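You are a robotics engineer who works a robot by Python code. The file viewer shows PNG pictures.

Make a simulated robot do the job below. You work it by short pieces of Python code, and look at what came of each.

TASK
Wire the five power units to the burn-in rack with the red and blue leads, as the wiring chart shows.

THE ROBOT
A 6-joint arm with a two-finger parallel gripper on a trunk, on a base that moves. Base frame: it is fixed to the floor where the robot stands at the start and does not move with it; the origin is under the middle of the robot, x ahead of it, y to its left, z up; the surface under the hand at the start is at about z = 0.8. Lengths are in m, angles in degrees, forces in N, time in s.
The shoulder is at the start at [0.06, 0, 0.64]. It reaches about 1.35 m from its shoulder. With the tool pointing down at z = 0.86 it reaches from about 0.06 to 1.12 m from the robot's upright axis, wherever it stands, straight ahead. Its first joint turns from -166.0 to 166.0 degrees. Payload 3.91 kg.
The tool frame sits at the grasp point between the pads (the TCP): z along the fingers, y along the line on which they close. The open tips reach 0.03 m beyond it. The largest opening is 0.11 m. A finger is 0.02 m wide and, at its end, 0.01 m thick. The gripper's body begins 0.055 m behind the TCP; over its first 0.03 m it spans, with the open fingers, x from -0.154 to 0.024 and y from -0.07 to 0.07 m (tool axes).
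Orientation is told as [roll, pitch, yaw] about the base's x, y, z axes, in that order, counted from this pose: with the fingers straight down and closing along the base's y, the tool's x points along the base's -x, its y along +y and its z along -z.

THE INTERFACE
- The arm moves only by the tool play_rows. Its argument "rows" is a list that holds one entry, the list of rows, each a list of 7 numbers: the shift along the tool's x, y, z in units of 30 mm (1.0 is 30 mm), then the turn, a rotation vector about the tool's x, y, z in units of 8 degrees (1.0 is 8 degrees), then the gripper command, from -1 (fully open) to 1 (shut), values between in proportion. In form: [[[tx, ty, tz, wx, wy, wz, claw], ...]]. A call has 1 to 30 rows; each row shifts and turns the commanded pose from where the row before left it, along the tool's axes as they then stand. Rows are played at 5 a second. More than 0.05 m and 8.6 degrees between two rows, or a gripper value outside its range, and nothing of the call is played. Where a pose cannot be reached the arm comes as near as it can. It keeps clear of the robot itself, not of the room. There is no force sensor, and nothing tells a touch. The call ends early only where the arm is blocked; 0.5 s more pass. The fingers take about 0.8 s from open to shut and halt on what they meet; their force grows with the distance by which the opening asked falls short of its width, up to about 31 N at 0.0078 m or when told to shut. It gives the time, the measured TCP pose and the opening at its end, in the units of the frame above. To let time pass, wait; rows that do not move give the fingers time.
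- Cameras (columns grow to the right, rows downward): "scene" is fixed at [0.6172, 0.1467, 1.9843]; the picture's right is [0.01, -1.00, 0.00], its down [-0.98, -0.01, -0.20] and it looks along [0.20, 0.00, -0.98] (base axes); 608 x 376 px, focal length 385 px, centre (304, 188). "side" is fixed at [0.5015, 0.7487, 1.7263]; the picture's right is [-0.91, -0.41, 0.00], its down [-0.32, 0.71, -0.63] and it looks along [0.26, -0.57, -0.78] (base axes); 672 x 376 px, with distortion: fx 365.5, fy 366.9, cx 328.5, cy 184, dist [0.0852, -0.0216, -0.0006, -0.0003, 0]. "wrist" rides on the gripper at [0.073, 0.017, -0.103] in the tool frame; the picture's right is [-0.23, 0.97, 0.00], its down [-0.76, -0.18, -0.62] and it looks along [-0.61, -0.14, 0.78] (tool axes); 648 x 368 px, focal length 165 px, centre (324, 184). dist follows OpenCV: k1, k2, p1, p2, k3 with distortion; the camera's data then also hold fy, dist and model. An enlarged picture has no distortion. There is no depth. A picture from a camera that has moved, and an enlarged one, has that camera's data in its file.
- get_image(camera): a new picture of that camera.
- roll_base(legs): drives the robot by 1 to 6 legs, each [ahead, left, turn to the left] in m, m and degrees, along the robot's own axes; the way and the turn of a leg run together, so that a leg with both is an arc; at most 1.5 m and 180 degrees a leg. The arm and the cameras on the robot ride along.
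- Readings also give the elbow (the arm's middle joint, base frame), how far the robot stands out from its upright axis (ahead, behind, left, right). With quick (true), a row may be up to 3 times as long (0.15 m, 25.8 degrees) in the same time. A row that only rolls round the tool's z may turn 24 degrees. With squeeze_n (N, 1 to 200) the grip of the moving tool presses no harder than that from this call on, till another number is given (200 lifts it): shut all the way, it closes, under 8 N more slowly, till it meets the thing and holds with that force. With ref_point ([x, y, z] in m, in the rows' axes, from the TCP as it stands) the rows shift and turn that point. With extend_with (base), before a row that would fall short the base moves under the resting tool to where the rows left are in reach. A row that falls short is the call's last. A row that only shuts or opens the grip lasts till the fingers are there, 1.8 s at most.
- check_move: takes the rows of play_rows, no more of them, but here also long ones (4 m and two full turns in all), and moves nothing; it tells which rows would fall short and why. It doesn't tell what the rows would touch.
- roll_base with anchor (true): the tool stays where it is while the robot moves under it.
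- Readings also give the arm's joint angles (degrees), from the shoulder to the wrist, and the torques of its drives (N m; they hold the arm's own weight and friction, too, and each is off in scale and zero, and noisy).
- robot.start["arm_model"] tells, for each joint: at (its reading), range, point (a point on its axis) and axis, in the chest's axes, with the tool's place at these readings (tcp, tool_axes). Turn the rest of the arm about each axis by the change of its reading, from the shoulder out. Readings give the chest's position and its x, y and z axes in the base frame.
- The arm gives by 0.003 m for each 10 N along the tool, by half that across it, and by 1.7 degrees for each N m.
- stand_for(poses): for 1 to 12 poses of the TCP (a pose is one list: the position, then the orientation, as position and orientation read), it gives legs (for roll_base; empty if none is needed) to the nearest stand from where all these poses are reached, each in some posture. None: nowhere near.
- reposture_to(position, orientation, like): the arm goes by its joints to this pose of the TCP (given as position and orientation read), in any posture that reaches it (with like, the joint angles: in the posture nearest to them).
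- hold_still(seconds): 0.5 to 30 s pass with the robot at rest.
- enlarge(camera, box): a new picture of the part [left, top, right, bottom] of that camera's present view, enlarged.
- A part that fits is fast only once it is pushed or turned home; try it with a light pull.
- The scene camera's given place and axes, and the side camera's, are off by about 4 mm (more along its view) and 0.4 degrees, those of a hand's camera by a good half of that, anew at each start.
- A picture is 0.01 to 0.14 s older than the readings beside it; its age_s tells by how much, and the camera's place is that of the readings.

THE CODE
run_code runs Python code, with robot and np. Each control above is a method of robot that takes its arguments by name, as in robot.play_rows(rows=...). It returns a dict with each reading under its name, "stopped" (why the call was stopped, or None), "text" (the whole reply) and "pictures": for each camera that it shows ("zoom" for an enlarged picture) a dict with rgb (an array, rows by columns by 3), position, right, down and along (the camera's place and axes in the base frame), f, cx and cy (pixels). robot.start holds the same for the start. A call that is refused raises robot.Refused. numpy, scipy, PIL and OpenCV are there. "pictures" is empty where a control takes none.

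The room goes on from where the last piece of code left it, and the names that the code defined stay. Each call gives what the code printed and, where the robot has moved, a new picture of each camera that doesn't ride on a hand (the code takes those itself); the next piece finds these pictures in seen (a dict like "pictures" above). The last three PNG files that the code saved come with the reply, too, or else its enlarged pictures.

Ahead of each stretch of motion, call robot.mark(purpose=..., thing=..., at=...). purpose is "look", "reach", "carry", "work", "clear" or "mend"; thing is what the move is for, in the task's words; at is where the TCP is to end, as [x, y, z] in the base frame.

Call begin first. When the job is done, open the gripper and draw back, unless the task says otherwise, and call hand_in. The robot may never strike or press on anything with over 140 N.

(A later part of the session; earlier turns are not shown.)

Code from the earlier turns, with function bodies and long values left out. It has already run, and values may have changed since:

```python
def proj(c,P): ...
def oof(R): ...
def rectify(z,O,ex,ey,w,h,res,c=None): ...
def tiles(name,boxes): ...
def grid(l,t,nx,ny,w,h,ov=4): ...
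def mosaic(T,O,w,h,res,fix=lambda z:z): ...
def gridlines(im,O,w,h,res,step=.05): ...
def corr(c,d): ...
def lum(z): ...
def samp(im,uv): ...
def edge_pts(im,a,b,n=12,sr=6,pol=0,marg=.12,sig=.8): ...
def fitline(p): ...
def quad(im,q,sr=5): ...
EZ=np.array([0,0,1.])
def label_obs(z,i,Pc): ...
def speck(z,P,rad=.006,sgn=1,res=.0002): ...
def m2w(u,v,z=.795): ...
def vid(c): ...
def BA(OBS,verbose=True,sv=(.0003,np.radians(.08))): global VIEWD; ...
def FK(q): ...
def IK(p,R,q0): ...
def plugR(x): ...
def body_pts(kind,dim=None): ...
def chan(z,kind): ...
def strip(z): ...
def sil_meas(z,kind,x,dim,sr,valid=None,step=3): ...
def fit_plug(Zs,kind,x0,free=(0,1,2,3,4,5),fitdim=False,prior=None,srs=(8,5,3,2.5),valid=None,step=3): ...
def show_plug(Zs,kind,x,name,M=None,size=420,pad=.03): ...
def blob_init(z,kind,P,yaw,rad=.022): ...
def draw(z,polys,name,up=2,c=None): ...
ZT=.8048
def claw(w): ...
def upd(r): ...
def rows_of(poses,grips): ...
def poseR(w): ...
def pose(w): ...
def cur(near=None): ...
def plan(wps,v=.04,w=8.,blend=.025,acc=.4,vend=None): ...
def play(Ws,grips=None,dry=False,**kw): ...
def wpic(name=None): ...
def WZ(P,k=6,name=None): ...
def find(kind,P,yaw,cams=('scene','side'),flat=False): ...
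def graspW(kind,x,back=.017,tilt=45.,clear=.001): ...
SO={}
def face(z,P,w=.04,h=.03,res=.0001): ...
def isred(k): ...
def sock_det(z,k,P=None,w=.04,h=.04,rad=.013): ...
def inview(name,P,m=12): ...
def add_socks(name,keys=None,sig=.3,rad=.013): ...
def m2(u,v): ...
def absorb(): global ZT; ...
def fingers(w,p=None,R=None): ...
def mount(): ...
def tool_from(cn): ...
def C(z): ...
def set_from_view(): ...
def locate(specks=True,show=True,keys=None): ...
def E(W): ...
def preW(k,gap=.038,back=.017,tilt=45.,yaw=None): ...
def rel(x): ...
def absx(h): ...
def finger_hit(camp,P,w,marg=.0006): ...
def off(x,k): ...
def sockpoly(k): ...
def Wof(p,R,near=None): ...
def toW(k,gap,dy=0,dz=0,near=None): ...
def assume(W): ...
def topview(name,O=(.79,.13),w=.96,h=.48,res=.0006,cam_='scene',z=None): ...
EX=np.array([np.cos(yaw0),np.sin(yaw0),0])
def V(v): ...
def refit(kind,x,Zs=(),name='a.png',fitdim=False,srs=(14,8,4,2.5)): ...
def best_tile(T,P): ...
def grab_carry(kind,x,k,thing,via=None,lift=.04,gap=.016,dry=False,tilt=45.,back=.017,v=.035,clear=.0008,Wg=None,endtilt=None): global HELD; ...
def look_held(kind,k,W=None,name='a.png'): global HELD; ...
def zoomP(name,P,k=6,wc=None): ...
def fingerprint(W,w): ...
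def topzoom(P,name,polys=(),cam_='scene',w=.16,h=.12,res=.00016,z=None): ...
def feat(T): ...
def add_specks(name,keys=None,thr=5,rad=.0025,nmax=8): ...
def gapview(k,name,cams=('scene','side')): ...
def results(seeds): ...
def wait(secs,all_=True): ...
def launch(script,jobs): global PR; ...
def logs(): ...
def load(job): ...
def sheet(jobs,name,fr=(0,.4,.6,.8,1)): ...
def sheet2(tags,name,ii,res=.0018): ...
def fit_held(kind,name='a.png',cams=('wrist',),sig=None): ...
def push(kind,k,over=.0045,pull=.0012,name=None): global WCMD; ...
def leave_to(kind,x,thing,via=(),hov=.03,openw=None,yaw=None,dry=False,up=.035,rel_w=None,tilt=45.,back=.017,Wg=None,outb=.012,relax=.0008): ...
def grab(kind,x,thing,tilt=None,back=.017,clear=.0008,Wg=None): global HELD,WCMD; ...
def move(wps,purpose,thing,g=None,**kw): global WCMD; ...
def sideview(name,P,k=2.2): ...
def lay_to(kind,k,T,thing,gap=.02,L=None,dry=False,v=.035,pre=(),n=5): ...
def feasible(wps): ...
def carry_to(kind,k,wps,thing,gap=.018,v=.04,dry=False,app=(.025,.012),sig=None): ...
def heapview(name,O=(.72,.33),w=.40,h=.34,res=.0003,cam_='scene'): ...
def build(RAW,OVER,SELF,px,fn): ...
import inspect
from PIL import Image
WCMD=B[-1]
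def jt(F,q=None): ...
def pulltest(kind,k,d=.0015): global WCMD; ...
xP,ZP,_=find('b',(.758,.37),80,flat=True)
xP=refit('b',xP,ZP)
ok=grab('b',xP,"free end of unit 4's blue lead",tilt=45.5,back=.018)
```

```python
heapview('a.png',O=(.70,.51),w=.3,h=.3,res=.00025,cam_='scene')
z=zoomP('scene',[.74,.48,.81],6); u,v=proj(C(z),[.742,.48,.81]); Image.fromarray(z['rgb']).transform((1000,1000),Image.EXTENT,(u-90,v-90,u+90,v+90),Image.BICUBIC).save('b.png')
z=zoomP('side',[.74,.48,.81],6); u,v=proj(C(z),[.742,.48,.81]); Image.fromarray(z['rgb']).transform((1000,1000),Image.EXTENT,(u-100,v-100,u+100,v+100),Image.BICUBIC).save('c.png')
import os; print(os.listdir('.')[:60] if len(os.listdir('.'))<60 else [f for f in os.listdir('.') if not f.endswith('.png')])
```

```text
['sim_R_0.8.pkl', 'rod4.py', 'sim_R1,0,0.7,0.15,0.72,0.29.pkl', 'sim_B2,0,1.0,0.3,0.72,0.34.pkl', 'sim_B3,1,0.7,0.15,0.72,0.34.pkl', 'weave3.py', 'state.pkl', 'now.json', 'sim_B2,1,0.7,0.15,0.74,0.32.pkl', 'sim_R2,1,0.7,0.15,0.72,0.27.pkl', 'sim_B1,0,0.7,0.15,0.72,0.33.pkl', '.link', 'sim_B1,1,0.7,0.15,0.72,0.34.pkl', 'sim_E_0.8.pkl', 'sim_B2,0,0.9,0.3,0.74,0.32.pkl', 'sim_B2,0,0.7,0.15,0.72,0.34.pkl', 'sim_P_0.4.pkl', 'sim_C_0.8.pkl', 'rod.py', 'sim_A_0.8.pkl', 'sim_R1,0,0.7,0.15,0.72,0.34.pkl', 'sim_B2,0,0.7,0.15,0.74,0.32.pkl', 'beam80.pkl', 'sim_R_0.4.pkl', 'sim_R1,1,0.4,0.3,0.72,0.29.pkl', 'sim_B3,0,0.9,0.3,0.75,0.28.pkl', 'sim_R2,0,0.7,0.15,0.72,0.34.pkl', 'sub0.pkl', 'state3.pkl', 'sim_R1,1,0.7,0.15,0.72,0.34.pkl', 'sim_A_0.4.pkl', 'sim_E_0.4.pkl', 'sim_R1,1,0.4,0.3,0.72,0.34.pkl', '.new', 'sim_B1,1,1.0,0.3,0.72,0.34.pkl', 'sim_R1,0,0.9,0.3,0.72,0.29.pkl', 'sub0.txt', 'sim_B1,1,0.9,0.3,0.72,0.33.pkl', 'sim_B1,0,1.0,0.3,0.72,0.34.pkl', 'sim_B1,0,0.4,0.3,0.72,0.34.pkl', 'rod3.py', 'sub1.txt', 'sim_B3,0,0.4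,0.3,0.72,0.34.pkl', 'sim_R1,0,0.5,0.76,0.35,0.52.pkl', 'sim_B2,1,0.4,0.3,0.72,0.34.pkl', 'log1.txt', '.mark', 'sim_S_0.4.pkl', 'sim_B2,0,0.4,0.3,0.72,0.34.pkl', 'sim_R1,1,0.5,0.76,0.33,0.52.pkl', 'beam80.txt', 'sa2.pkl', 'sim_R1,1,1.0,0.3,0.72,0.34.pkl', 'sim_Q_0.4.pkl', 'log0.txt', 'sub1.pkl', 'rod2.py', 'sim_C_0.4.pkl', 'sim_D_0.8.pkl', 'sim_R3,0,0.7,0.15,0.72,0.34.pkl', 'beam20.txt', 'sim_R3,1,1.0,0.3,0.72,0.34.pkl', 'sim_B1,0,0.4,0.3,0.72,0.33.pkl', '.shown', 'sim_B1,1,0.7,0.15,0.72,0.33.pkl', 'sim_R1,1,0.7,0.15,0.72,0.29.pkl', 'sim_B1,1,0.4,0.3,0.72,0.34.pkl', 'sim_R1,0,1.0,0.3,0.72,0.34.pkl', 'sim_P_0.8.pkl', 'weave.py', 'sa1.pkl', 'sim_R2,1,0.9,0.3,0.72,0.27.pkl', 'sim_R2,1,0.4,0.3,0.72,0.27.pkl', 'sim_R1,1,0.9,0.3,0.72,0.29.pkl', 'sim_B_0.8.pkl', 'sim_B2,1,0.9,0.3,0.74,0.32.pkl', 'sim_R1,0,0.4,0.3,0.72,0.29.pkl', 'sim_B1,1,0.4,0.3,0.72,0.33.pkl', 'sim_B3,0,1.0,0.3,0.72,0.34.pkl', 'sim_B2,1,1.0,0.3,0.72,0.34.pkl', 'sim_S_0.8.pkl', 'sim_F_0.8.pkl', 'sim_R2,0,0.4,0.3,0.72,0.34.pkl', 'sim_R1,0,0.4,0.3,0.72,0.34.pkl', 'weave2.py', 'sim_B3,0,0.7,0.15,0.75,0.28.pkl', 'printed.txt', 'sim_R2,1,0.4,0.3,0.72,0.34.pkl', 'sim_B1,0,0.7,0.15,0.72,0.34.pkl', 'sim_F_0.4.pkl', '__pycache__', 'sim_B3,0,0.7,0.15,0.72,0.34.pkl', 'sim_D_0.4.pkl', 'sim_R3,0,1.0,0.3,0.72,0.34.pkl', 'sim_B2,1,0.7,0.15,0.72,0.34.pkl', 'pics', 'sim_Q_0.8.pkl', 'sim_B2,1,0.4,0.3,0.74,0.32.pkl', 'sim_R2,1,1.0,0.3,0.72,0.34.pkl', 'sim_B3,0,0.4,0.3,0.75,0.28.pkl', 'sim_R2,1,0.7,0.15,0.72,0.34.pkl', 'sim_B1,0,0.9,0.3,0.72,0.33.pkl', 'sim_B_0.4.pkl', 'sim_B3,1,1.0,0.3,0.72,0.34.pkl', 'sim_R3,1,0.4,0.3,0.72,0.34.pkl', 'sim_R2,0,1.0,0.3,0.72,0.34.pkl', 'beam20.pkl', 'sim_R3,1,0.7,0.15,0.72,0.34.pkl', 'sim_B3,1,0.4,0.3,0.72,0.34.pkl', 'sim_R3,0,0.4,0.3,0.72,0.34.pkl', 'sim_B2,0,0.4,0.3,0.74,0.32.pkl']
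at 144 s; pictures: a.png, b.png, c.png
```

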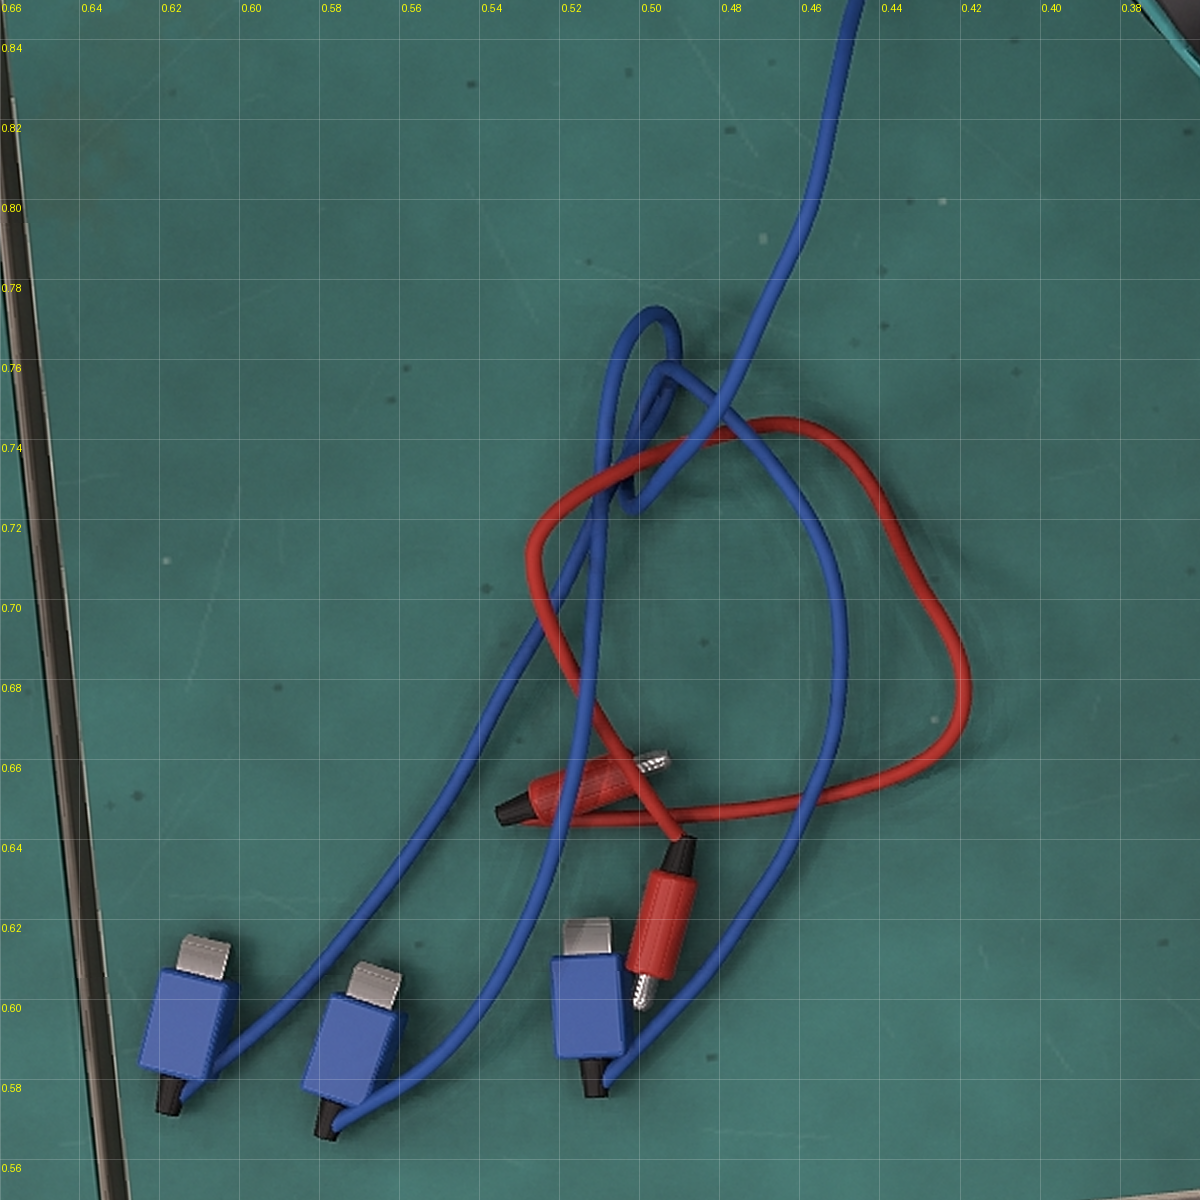

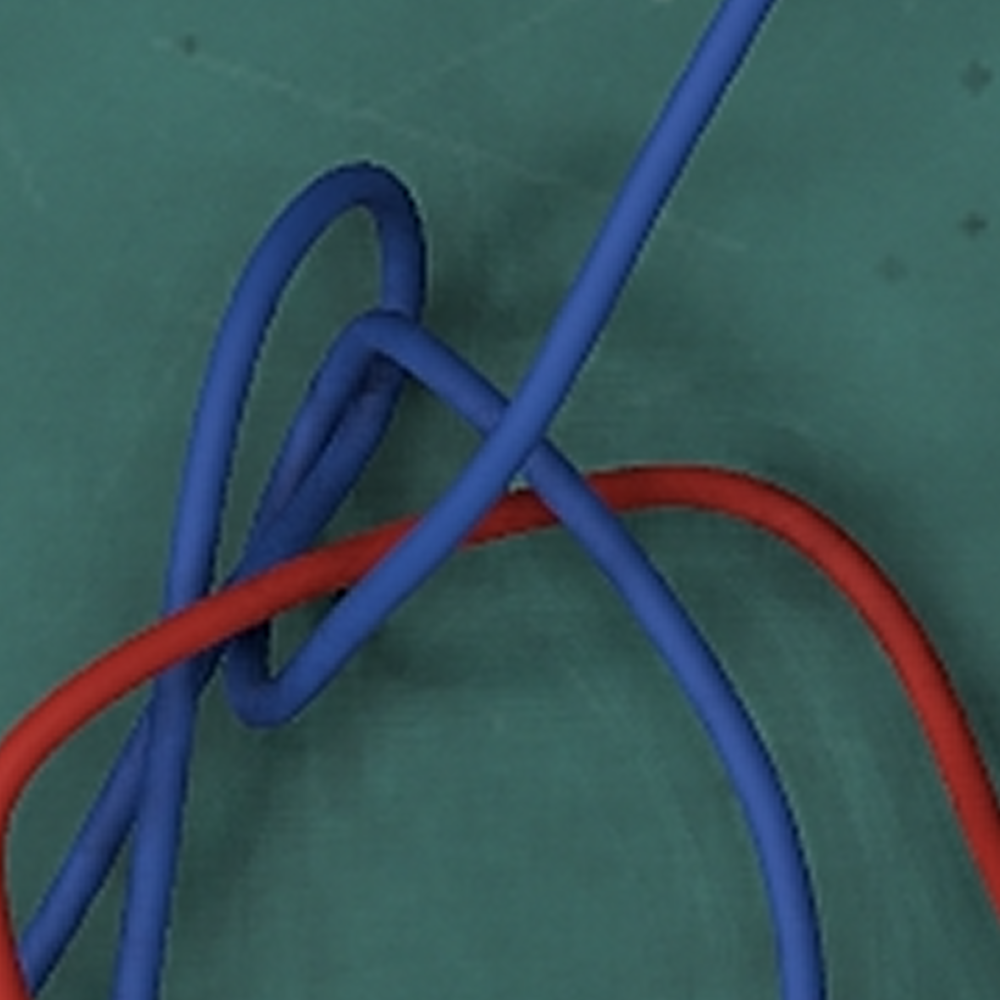

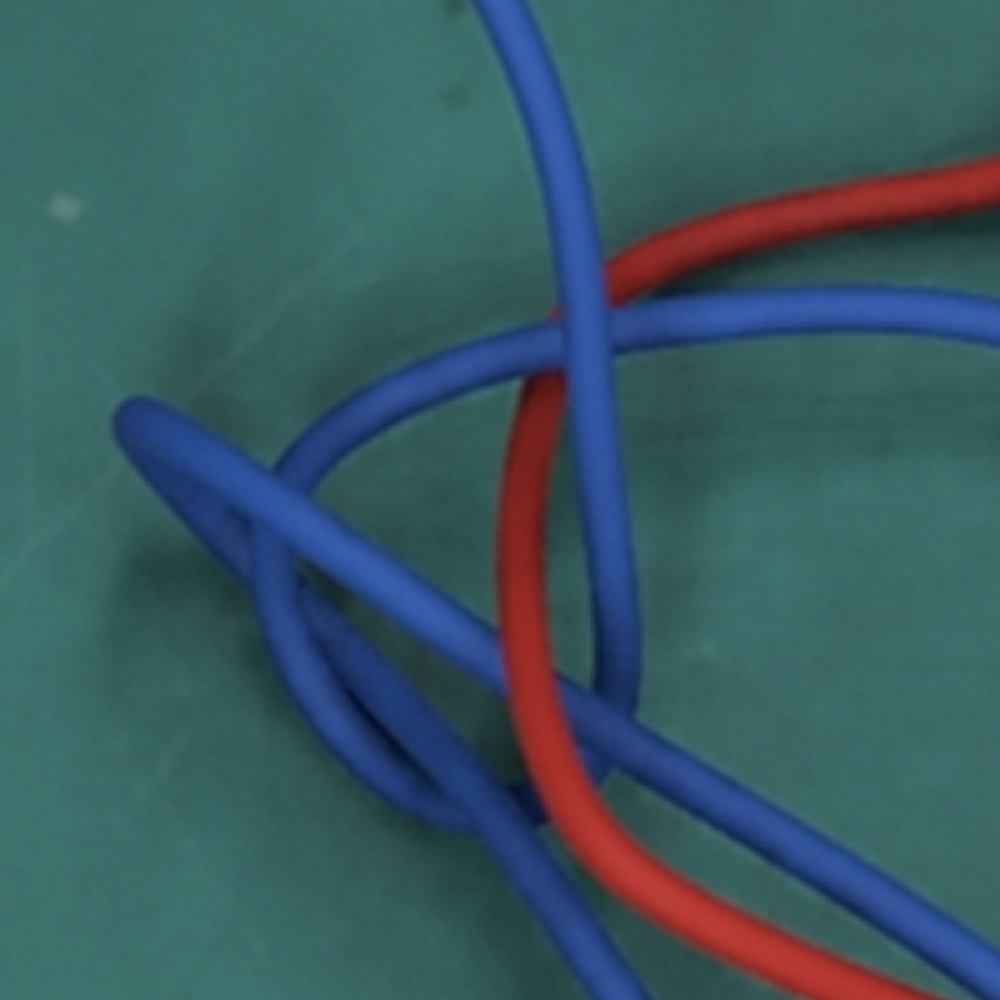

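```python
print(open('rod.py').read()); print('-----'); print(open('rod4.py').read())
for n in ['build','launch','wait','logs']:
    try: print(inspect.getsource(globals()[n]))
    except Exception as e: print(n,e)
print(os.cpu_count())
import shutil; print(shutil.which('gcc'),shutil.which('cc'),shutil.which('g++'))
```

```text
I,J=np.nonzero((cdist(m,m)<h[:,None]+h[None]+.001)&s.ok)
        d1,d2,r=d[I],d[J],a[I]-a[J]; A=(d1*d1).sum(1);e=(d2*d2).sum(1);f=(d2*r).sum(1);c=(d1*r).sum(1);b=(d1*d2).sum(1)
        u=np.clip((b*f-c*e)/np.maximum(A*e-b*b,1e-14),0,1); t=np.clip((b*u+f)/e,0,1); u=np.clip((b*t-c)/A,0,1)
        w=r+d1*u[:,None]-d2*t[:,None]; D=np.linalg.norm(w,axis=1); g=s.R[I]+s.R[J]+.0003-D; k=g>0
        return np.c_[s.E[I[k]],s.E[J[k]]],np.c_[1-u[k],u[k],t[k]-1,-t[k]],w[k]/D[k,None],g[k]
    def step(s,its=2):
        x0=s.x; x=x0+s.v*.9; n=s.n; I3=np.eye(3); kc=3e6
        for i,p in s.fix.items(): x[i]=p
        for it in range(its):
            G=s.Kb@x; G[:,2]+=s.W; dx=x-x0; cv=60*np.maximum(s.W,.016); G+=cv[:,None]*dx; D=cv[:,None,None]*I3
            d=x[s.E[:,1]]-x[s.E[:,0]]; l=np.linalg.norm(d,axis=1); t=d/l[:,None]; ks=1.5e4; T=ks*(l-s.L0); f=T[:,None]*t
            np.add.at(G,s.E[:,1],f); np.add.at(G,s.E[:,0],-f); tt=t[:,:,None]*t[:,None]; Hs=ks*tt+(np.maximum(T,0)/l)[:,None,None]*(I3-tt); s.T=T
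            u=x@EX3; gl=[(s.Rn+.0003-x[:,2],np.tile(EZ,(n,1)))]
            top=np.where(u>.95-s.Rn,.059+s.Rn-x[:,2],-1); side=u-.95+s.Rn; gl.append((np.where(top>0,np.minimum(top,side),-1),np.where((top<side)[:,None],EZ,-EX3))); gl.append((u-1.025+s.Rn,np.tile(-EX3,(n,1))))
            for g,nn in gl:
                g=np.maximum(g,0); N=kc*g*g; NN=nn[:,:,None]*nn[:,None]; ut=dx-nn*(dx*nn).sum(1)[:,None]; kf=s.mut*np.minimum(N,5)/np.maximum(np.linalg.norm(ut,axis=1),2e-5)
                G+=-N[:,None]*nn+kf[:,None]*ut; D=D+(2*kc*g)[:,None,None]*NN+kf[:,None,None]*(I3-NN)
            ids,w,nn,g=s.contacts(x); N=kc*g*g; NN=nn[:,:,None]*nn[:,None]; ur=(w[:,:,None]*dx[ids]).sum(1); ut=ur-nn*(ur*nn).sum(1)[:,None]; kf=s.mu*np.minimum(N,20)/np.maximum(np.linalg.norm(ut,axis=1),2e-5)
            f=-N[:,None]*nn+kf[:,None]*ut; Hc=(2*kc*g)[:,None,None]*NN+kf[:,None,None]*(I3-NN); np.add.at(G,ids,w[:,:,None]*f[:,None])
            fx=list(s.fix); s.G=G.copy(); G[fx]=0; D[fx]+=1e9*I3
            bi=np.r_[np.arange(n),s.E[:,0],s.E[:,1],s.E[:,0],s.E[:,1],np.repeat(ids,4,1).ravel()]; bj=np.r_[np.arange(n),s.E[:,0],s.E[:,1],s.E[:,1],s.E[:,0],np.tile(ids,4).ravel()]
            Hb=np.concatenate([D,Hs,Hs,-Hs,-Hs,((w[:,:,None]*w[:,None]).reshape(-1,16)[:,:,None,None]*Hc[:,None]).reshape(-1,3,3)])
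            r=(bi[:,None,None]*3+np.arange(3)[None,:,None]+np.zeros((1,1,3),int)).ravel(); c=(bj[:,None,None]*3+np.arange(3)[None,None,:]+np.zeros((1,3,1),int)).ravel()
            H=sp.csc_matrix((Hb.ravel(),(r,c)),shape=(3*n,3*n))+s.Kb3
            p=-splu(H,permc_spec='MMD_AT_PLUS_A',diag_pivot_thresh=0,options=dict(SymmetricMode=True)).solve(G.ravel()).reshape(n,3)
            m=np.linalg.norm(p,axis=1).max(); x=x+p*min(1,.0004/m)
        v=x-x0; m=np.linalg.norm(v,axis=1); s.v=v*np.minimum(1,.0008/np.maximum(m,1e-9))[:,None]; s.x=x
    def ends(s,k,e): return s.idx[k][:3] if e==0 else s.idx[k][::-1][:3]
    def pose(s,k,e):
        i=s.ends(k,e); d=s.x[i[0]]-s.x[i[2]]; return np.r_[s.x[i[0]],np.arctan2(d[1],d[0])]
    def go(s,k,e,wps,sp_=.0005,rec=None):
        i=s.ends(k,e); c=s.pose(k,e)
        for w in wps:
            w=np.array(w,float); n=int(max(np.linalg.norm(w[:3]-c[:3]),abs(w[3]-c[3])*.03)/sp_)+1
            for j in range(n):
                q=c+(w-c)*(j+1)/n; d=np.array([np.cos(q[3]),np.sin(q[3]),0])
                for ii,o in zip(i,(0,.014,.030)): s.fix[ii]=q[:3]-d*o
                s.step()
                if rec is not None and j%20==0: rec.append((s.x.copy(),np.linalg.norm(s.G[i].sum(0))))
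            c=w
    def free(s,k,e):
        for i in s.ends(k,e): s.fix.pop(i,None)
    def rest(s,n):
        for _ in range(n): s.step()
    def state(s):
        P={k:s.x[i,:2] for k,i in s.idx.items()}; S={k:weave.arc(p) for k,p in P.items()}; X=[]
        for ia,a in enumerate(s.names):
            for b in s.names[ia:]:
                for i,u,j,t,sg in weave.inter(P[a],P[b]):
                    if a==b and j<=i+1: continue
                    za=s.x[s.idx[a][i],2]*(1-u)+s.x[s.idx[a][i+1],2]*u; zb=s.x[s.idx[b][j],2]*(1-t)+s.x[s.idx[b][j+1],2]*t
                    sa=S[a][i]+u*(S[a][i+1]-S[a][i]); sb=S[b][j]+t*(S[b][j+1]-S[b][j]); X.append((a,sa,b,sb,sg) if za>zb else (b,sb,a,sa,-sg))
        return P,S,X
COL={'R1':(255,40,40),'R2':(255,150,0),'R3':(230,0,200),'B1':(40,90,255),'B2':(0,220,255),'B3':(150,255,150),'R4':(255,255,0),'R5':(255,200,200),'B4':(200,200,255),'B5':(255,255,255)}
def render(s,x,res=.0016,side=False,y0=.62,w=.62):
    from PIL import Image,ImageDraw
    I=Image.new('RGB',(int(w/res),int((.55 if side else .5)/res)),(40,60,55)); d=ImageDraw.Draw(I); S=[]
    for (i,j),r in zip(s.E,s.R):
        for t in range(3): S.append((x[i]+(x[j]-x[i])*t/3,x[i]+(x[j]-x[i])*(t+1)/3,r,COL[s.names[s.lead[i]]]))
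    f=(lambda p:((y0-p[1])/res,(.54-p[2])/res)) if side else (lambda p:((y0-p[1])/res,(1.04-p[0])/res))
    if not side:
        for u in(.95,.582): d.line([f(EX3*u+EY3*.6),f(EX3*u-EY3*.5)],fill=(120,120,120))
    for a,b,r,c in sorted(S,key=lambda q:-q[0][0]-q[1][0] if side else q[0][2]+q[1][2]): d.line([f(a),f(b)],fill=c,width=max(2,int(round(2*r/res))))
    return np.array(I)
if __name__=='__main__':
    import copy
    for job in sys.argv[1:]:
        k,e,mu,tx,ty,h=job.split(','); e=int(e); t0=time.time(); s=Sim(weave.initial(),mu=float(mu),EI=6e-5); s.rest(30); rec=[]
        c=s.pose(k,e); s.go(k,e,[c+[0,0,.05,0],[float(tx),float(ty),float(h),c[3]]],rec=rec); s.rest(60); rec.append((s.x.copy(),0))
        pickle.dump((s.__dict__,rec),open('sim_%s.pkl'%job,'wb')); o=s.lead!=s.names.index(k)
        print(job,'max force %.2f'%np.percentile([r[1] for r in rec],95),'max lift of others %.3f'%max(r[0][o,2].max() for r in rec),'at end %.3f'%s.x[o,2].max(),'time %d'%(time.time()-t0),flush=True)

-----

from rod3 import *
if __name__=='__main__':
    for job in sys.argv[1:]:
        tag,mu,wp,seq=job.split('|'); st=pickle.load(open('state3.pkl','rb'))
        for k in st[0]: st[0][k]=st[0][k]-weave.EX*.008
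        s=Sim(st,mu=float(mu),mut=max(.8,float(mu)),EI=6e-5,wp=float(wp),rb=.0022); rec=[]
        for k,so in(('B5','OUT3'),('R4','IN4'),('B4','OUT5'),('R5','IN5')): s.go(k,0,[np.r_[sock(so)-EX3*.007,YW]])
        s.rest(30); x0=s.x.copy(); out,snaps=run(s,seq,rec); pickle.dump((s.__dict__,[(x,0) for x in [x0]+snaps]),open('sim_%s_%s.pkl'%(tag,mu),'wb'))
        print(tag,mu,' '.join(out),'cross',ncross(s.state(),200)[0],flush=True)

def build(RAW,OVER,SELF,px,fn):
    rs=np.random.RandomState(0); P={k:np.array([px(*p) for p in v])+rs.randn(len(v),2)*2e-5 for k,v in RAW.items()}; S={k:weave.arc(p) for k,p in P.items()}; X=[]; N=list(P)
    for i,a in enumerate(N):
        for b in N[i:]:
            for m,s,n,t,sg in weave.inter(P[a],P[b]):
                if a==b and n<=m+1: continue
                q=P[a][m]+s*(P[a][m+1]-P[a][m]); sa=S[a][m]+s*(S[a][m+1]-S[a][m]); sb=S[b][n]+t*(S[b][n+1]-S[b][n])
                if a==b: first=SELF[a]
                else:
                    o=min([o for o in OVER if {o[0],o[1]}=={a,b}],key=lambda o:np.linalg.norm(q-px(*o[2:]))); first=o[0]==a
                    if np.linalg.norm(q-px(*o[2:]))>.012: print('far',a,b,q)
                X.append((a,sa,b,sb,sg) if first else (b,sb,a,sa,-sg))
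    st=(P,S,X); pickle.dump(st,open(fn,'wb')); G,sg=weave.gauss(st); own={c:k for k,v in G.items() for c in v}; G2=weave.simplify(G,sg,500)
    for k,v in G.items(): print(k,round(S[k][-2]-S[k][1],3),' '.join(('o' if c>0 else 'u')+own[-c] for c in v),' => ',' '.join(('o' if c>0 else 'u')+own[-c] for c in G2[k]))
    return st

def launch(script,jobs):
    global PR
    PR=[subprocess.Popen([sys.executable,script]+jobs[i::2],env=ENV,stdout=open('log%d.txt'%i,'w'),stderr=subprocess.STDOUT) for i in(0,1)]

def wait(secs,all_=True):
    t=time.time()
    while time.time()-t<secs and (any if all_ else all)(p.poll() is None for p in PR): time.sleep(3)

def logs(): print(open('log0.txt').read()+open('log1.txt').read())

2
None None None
at 144 s; pictures: none, as the robot has not moved
```

```python
xP,ZP,M=find('r',(.769,.212,ZT+.009),-76,cams=('side',))
show_plug(ZP,'r',xP,'a.png',M,size=600,pad=.03)
Wg=graspW('r',xP,tilt=45-np.degrees(xP[4]),back=.017,clear=.002); print(Wg)
topzoom((.76,.22),'b.png',polys=fingerprint(Wg,.022),cam_='side',w=.1,h=.08,res=.0001)
leave_to('r',xP,'',Wg=Wg.copy(),up=.025,outb=.025,via=[[.85,.27,.95,-15,42,0]],dry=True)
```

```text
r [0.77   0.201  0.8066] [-73.5  15.7   0. ] res 0.18 39
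[  0.7652   0.2173   0.8077 -73.4702  29.3138   0.    ]
13 rows; qmin [-27.  13.  81. -38.  36.  25.] qmax [-20.  21.  94. -18.  77. 108.] max step [ 2.  3.  4.  8.  5. 13.]
every row is in reach
at 144 s; pictures: scene, side, a.png, b.png
```

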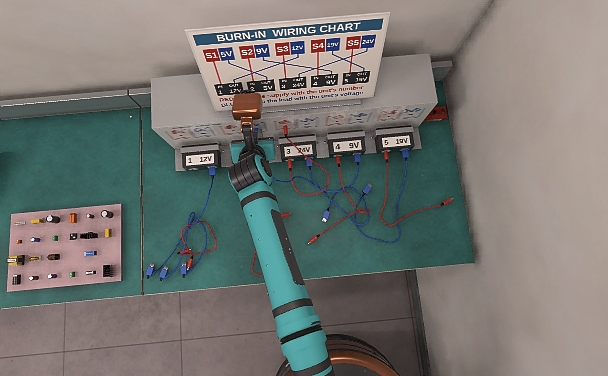

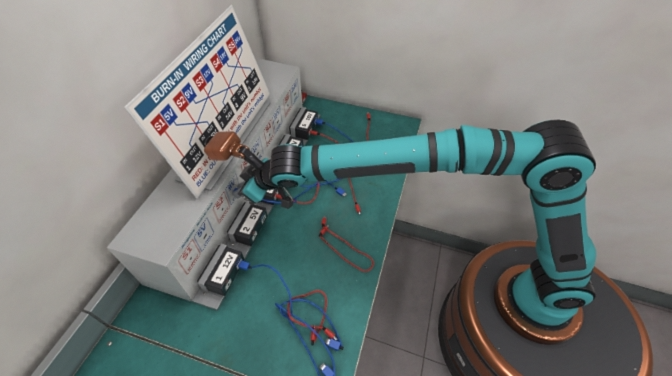

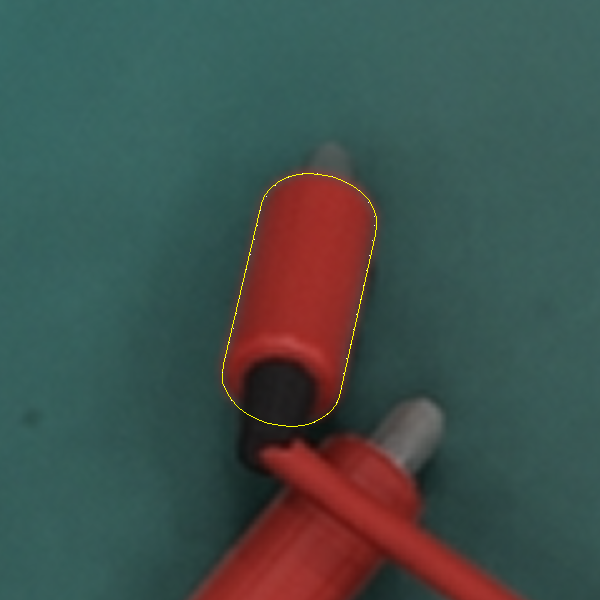

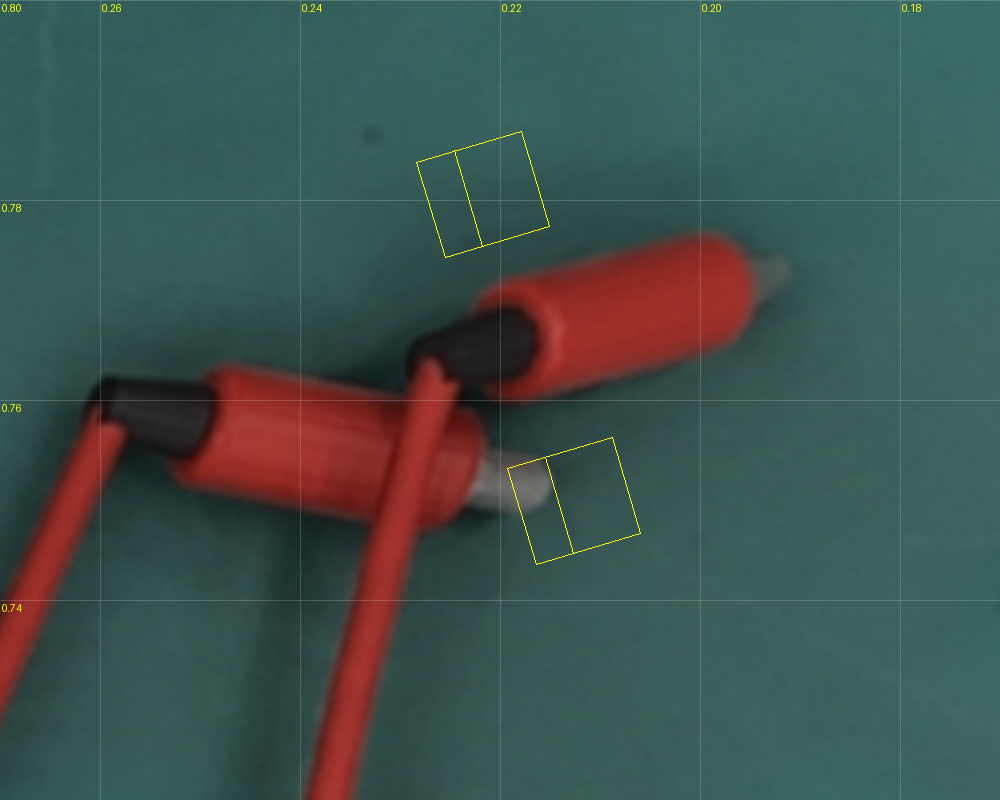

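```python
Wg=graspW('r',xP,tilt=45-np.degrees(xP[4]),back=.0165,clear=.004)
leave_to('r',xP,'red plug of the free lead for unit 1',Wg=Wg.copy(),up=.025,outb=.03,relax=.0015,openw=.022,via=[[.84,.275,.945,-20,40,0]])
xP=refit('r',xP,ZP)
gapview('L2','b.png')
```

```text
t 144.2 pos [0.9655, 0.293, 0.9555] ori [0.1, -45.4, 5.9] open 0.0289 q [-20.  21.  81. -18.  34.  25.] stopped None
  err mm [-0.2  0.5 -0.3] deg [0.11 0.37 0.06]
t 147.3 pos [0.7629, 0.2228, 0.8631] ori [0.4, -29.5, -73.4] open 0.0218 q [-25.  16.  94. -30.  76. 108.] stopped None
  err mm [-0.1 -1.1 -3. ] deg [0.27 0.19 0.35]
code12:9: RuntimeWarning: invalid value encountered in scalar divide
  x=((w*xx).sum()/w.sum()+.5-n/2)*res; y=((w*yy).sum()/w.sum()+.5-n/2)*res
  located by ['OUT2', 'L3', 't_a', 't_z16', 't_z12', 't_k', 't_z15', 't_z14', 't_p', 't_z37'] max res 2.9 [-0.   0.1 -0.7] [-0.07 -0.02 -0.06]
  visual err [-0.38 -1.04 -1.88  0.15  0.17  0.3 ]
  plug [0.7699 0.2014 0.807 ] [-73.7  16.5   0. ] moved [-0.1  0.3  0.5] res 0.3 150
at 147 s; pictures: scene, side, a.png, b.png
```

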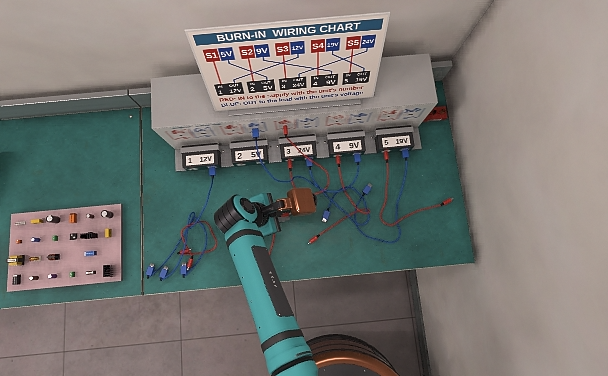

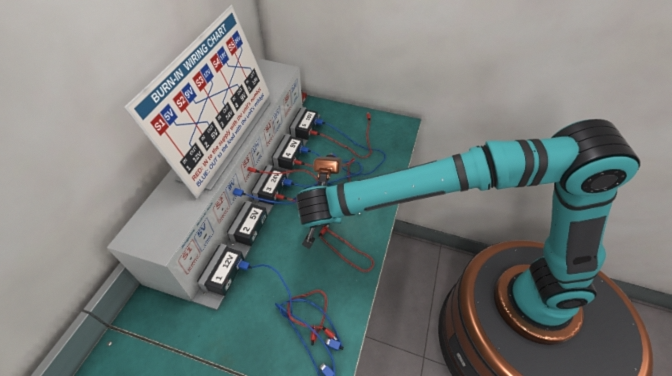

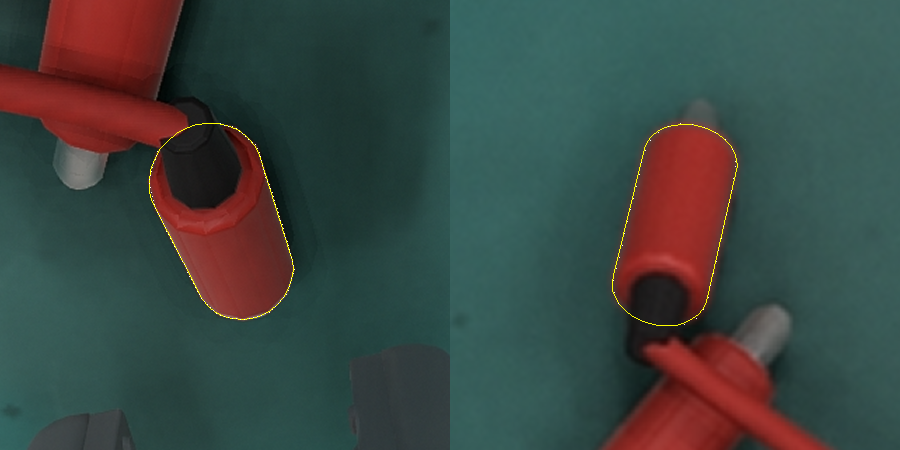

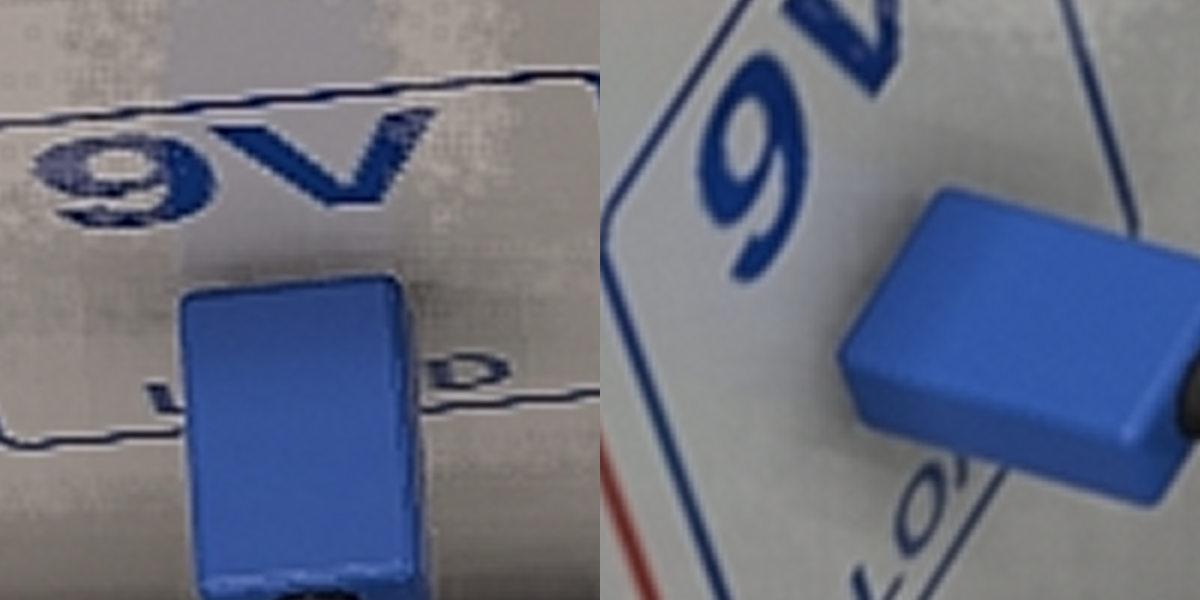

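```python
ok=grab('r',xP,'red plug of the free lead for unit 1',back=.0165,clear=.0042)
if ok:
    x=carry_to('r','IN1',[WCMD+V(EZ*.04),[.755,.29,.96,-48,36,0],[.80,.45,.94,-8,43,0]],'red plug to unit 1 IN',gap=.02)
    heapview('b.png',O=(.74,.38),w=.5,h=.4,res=.0004)
    z=WZ(SO['IN1'],6); draw(z,[sockpoly('IN1')],'c.png')
```

```text
t 148.8 pos [0.7649, 0.2245, 0.8374] ori [-0.1, -28.5, -73.5] open 0.0108 q [-25.  17.  96. -29.  74. 109.] stopped None
  err mm [1.6 0.7 1. ] deg [ 0.17  0.02 -0.09]
t 152.4 pos [0.8543, 0.4954, 0.8527] ori [0.1, -44.8, 5.8] open 0.0108 q [-36.  23.  88. -40.  34.  58.] stopped None
  err mm [ 2.2  2.2 -0.1] deg [-0.18 -0.2   0.07]
  located by ['IN2', 'OUT2', 'L4', 'S5', 'L5'] max res 2.1 [-0.6 -0.2 -0.2] [ 0.18 -0.12 -0.08]
  visual err [ 1.42  2.39  1.31 -0.18 -0.31  0.1 ]
  held: tool pos [-6.29  0.09 37.43] shift [ 0.2 -0.2  0.4] ypr [-0.19  0.23  0.1 ] res 0.34 64
  offset from IN1 [-18.2    1.96   0.75]
at 152 s; pictures: scene, side, a.png, b.png, c.png
```

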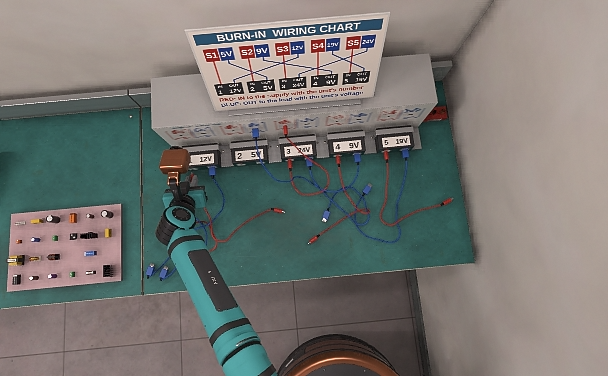

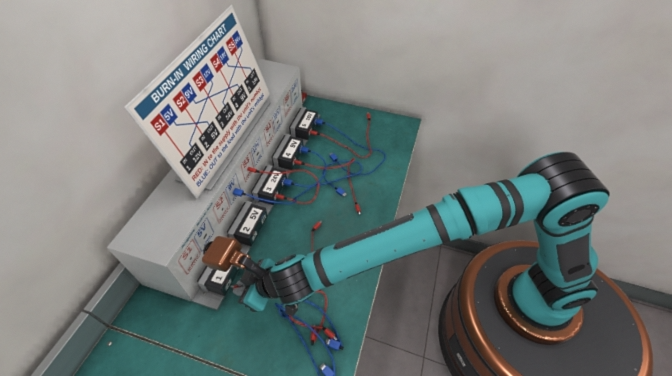

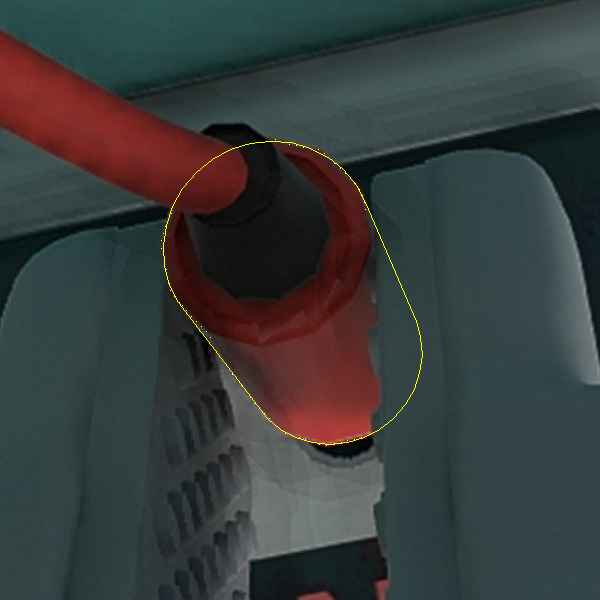

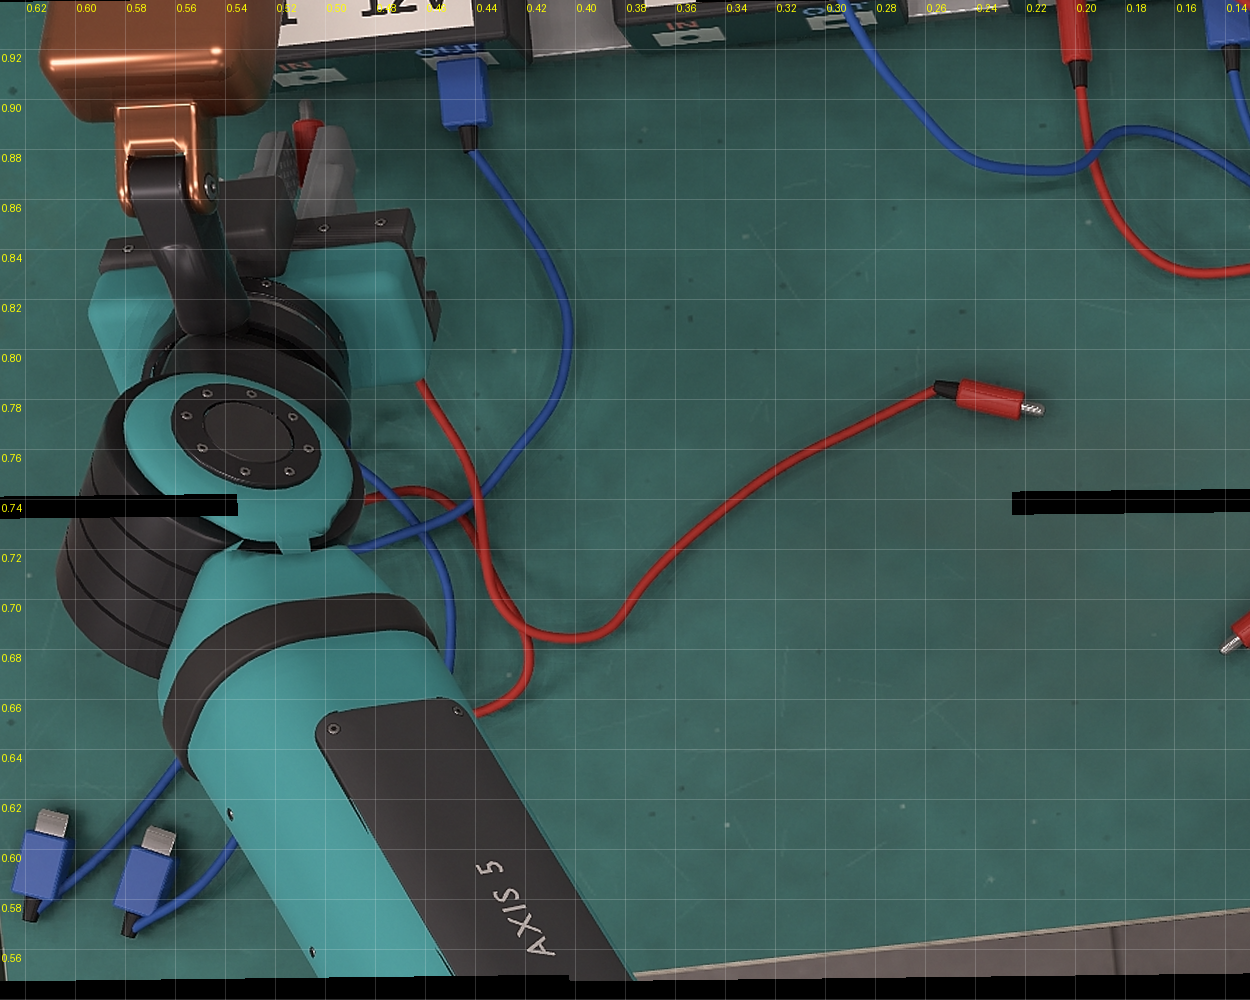

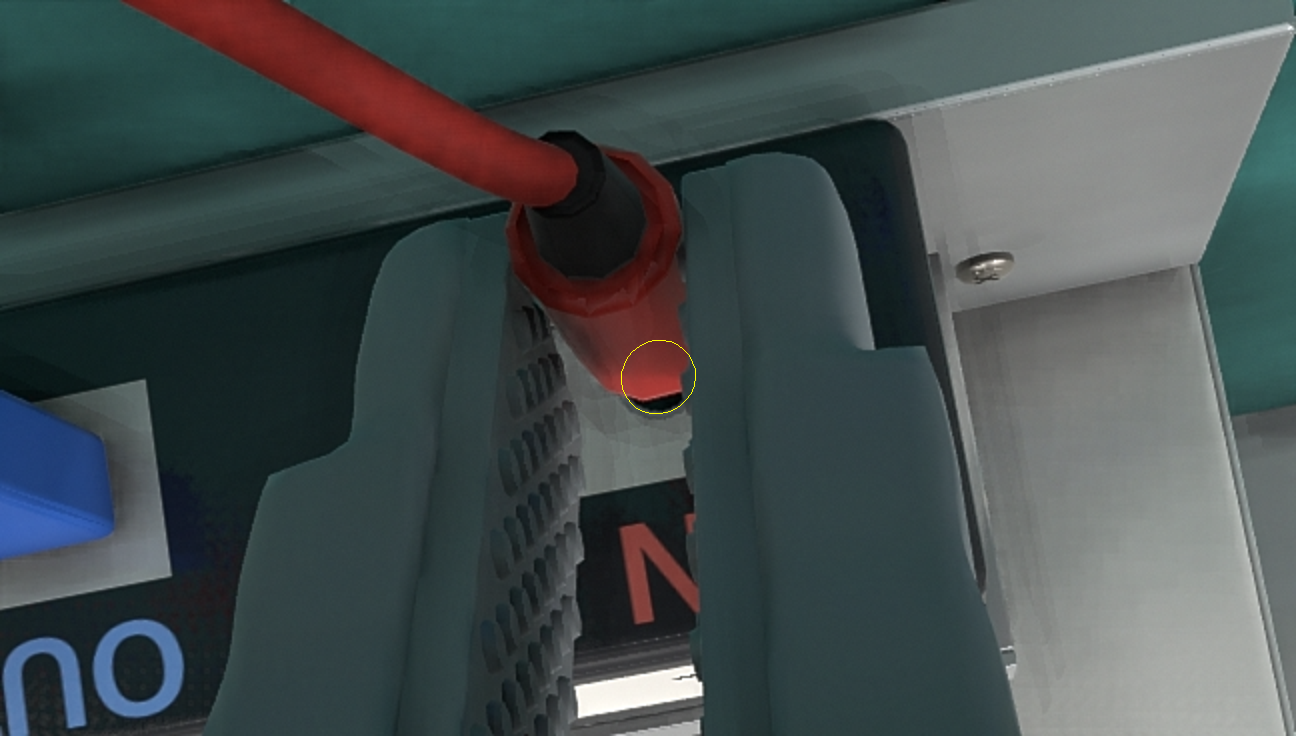

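```python
x=push('r','IN1',pull=.002)
print(jt(-EX*4).round(2))
gapview('IN1','a.png')
xP,ZP,M=find('r',(.780,.232),-99,flat=True)
```

```text
t 154.8 pos [0.8718, 0.4943, 0.8521] ori [0.1, -45.3, 6.4] open 0.0108 q [-36.  25.  87. -40.  33.  56.] stopped None
  err mm [ 2.2 -0.8 -1. ] deg [0.41 0.37 0.07]
  torque change [-0.31 -0.79 -0.26  2.82  1.05  1.41 -0.27]
  located by ['IN2', 'OUT2', 'S4'] max res 0.2 [-0.2 -1.  -0.6] [ 0.19 -0.13  0.  ]
  visual err [ 1.72 -0.05 -0.47  0.27  0.21  0.02]
  held: tool pos [-6.43  0.06 37.47] shift [-0.1 -0.   0. ] ypr [ 0.27 -0.64  0.02] res 0.35 59
  offset from IN1 [-0.17 -0.19 -0.33]
[-1.62 -0.67  1.14  0.31  0.37  0.  ]
r [0.7784 0.221  0.8068] [-102.7    0.     0. ] res 0.31 87
at 155 s; pictures: scene, side, a.png
```

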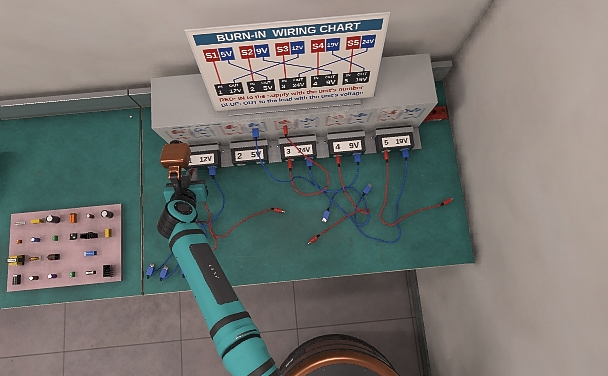

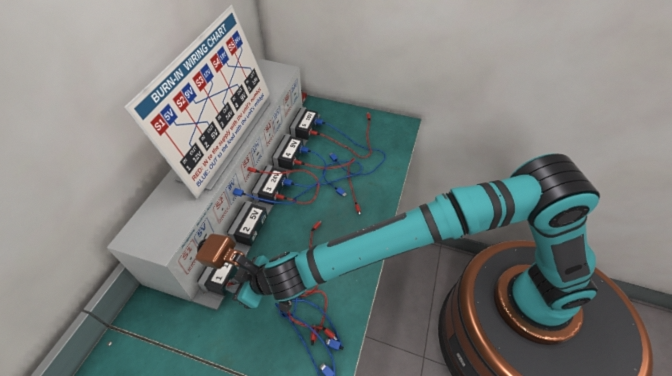

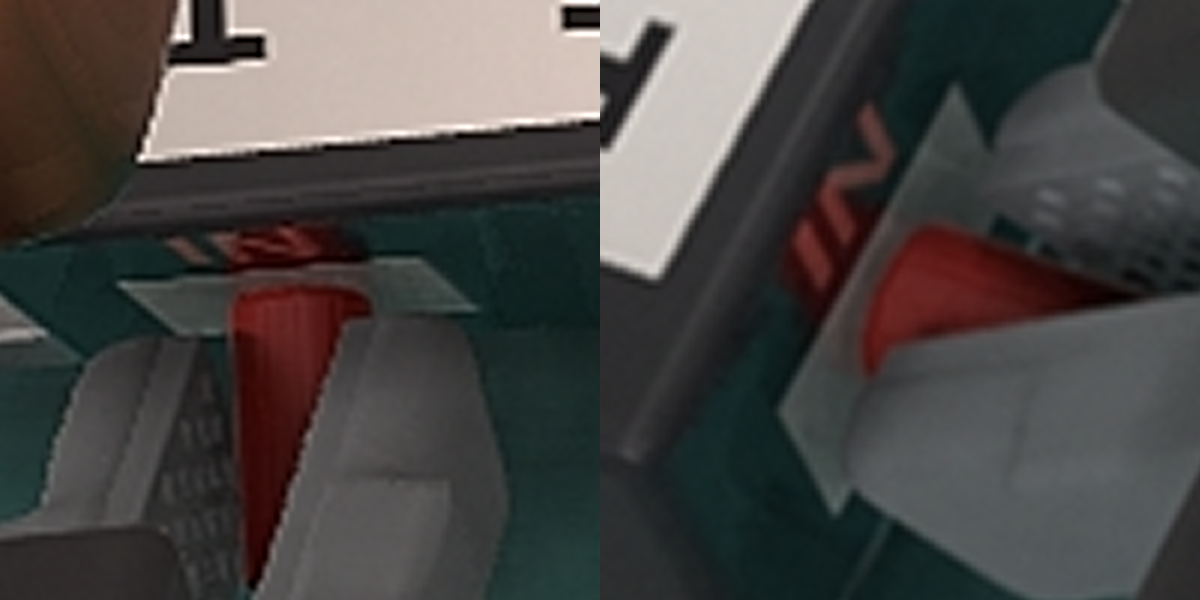

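```python
via=[[.81,.36,.895,-48,45,0]]
leave_to('r',xP,"free end of unit 1's red lead",relax=.0018,via=via,dry=True,back=.018)
leave_to('r',xP,"free end of unit 1's red lead",relax=.0018,via=via,back=.018)
xP=refit('r',xP,ZP)
gapview('IN1','b.png')
```

```text
16 rows; qmin [-37.  22.  80. -48.  35.  55.] qmax [-27.  28.  86. -33. 102. 133.] max step [2. 1. 1. 4. 6. 9.]
every row is in reach
t 155.6 pos [0.8689, 0.4935, 0.8522] ori [-0.4, -45.1, 6.5] open 0.0244 q [-36.  25.  87. -40.  34.  56.] stopped None
  err mm [-2.6 -2.  -1. ] deg [ 0.15  0.18 -0.28]
t 159.4 pos [0.7836, 0.2509, 0.8597] ori [0.1, -45.0, -102.6] open 0.0244 q [-28.  27.  82. -34. 101. 133.] stopped None
  err mm [-1.8 -1.5 -0.5] deg [0.18 0.   0.07]
  located by ['S4', 'L4', 't_a', 't_z16', 't_z4', 't_z12', 't_z7'] max res 3.2 [-1.1  0.  -0. ] [0.01 0.05 0.02]
  visual err [-3.05 -2.89 -0.37  0.15 -0.07  0.06]
  plug [0.7783 0.2211 0.8071] [-102.9    0.3    0. ] moved [-0.1  0.1  0.3] res 0.23 208
at 159 s; pictures: scene, side, a.png, b.png
```

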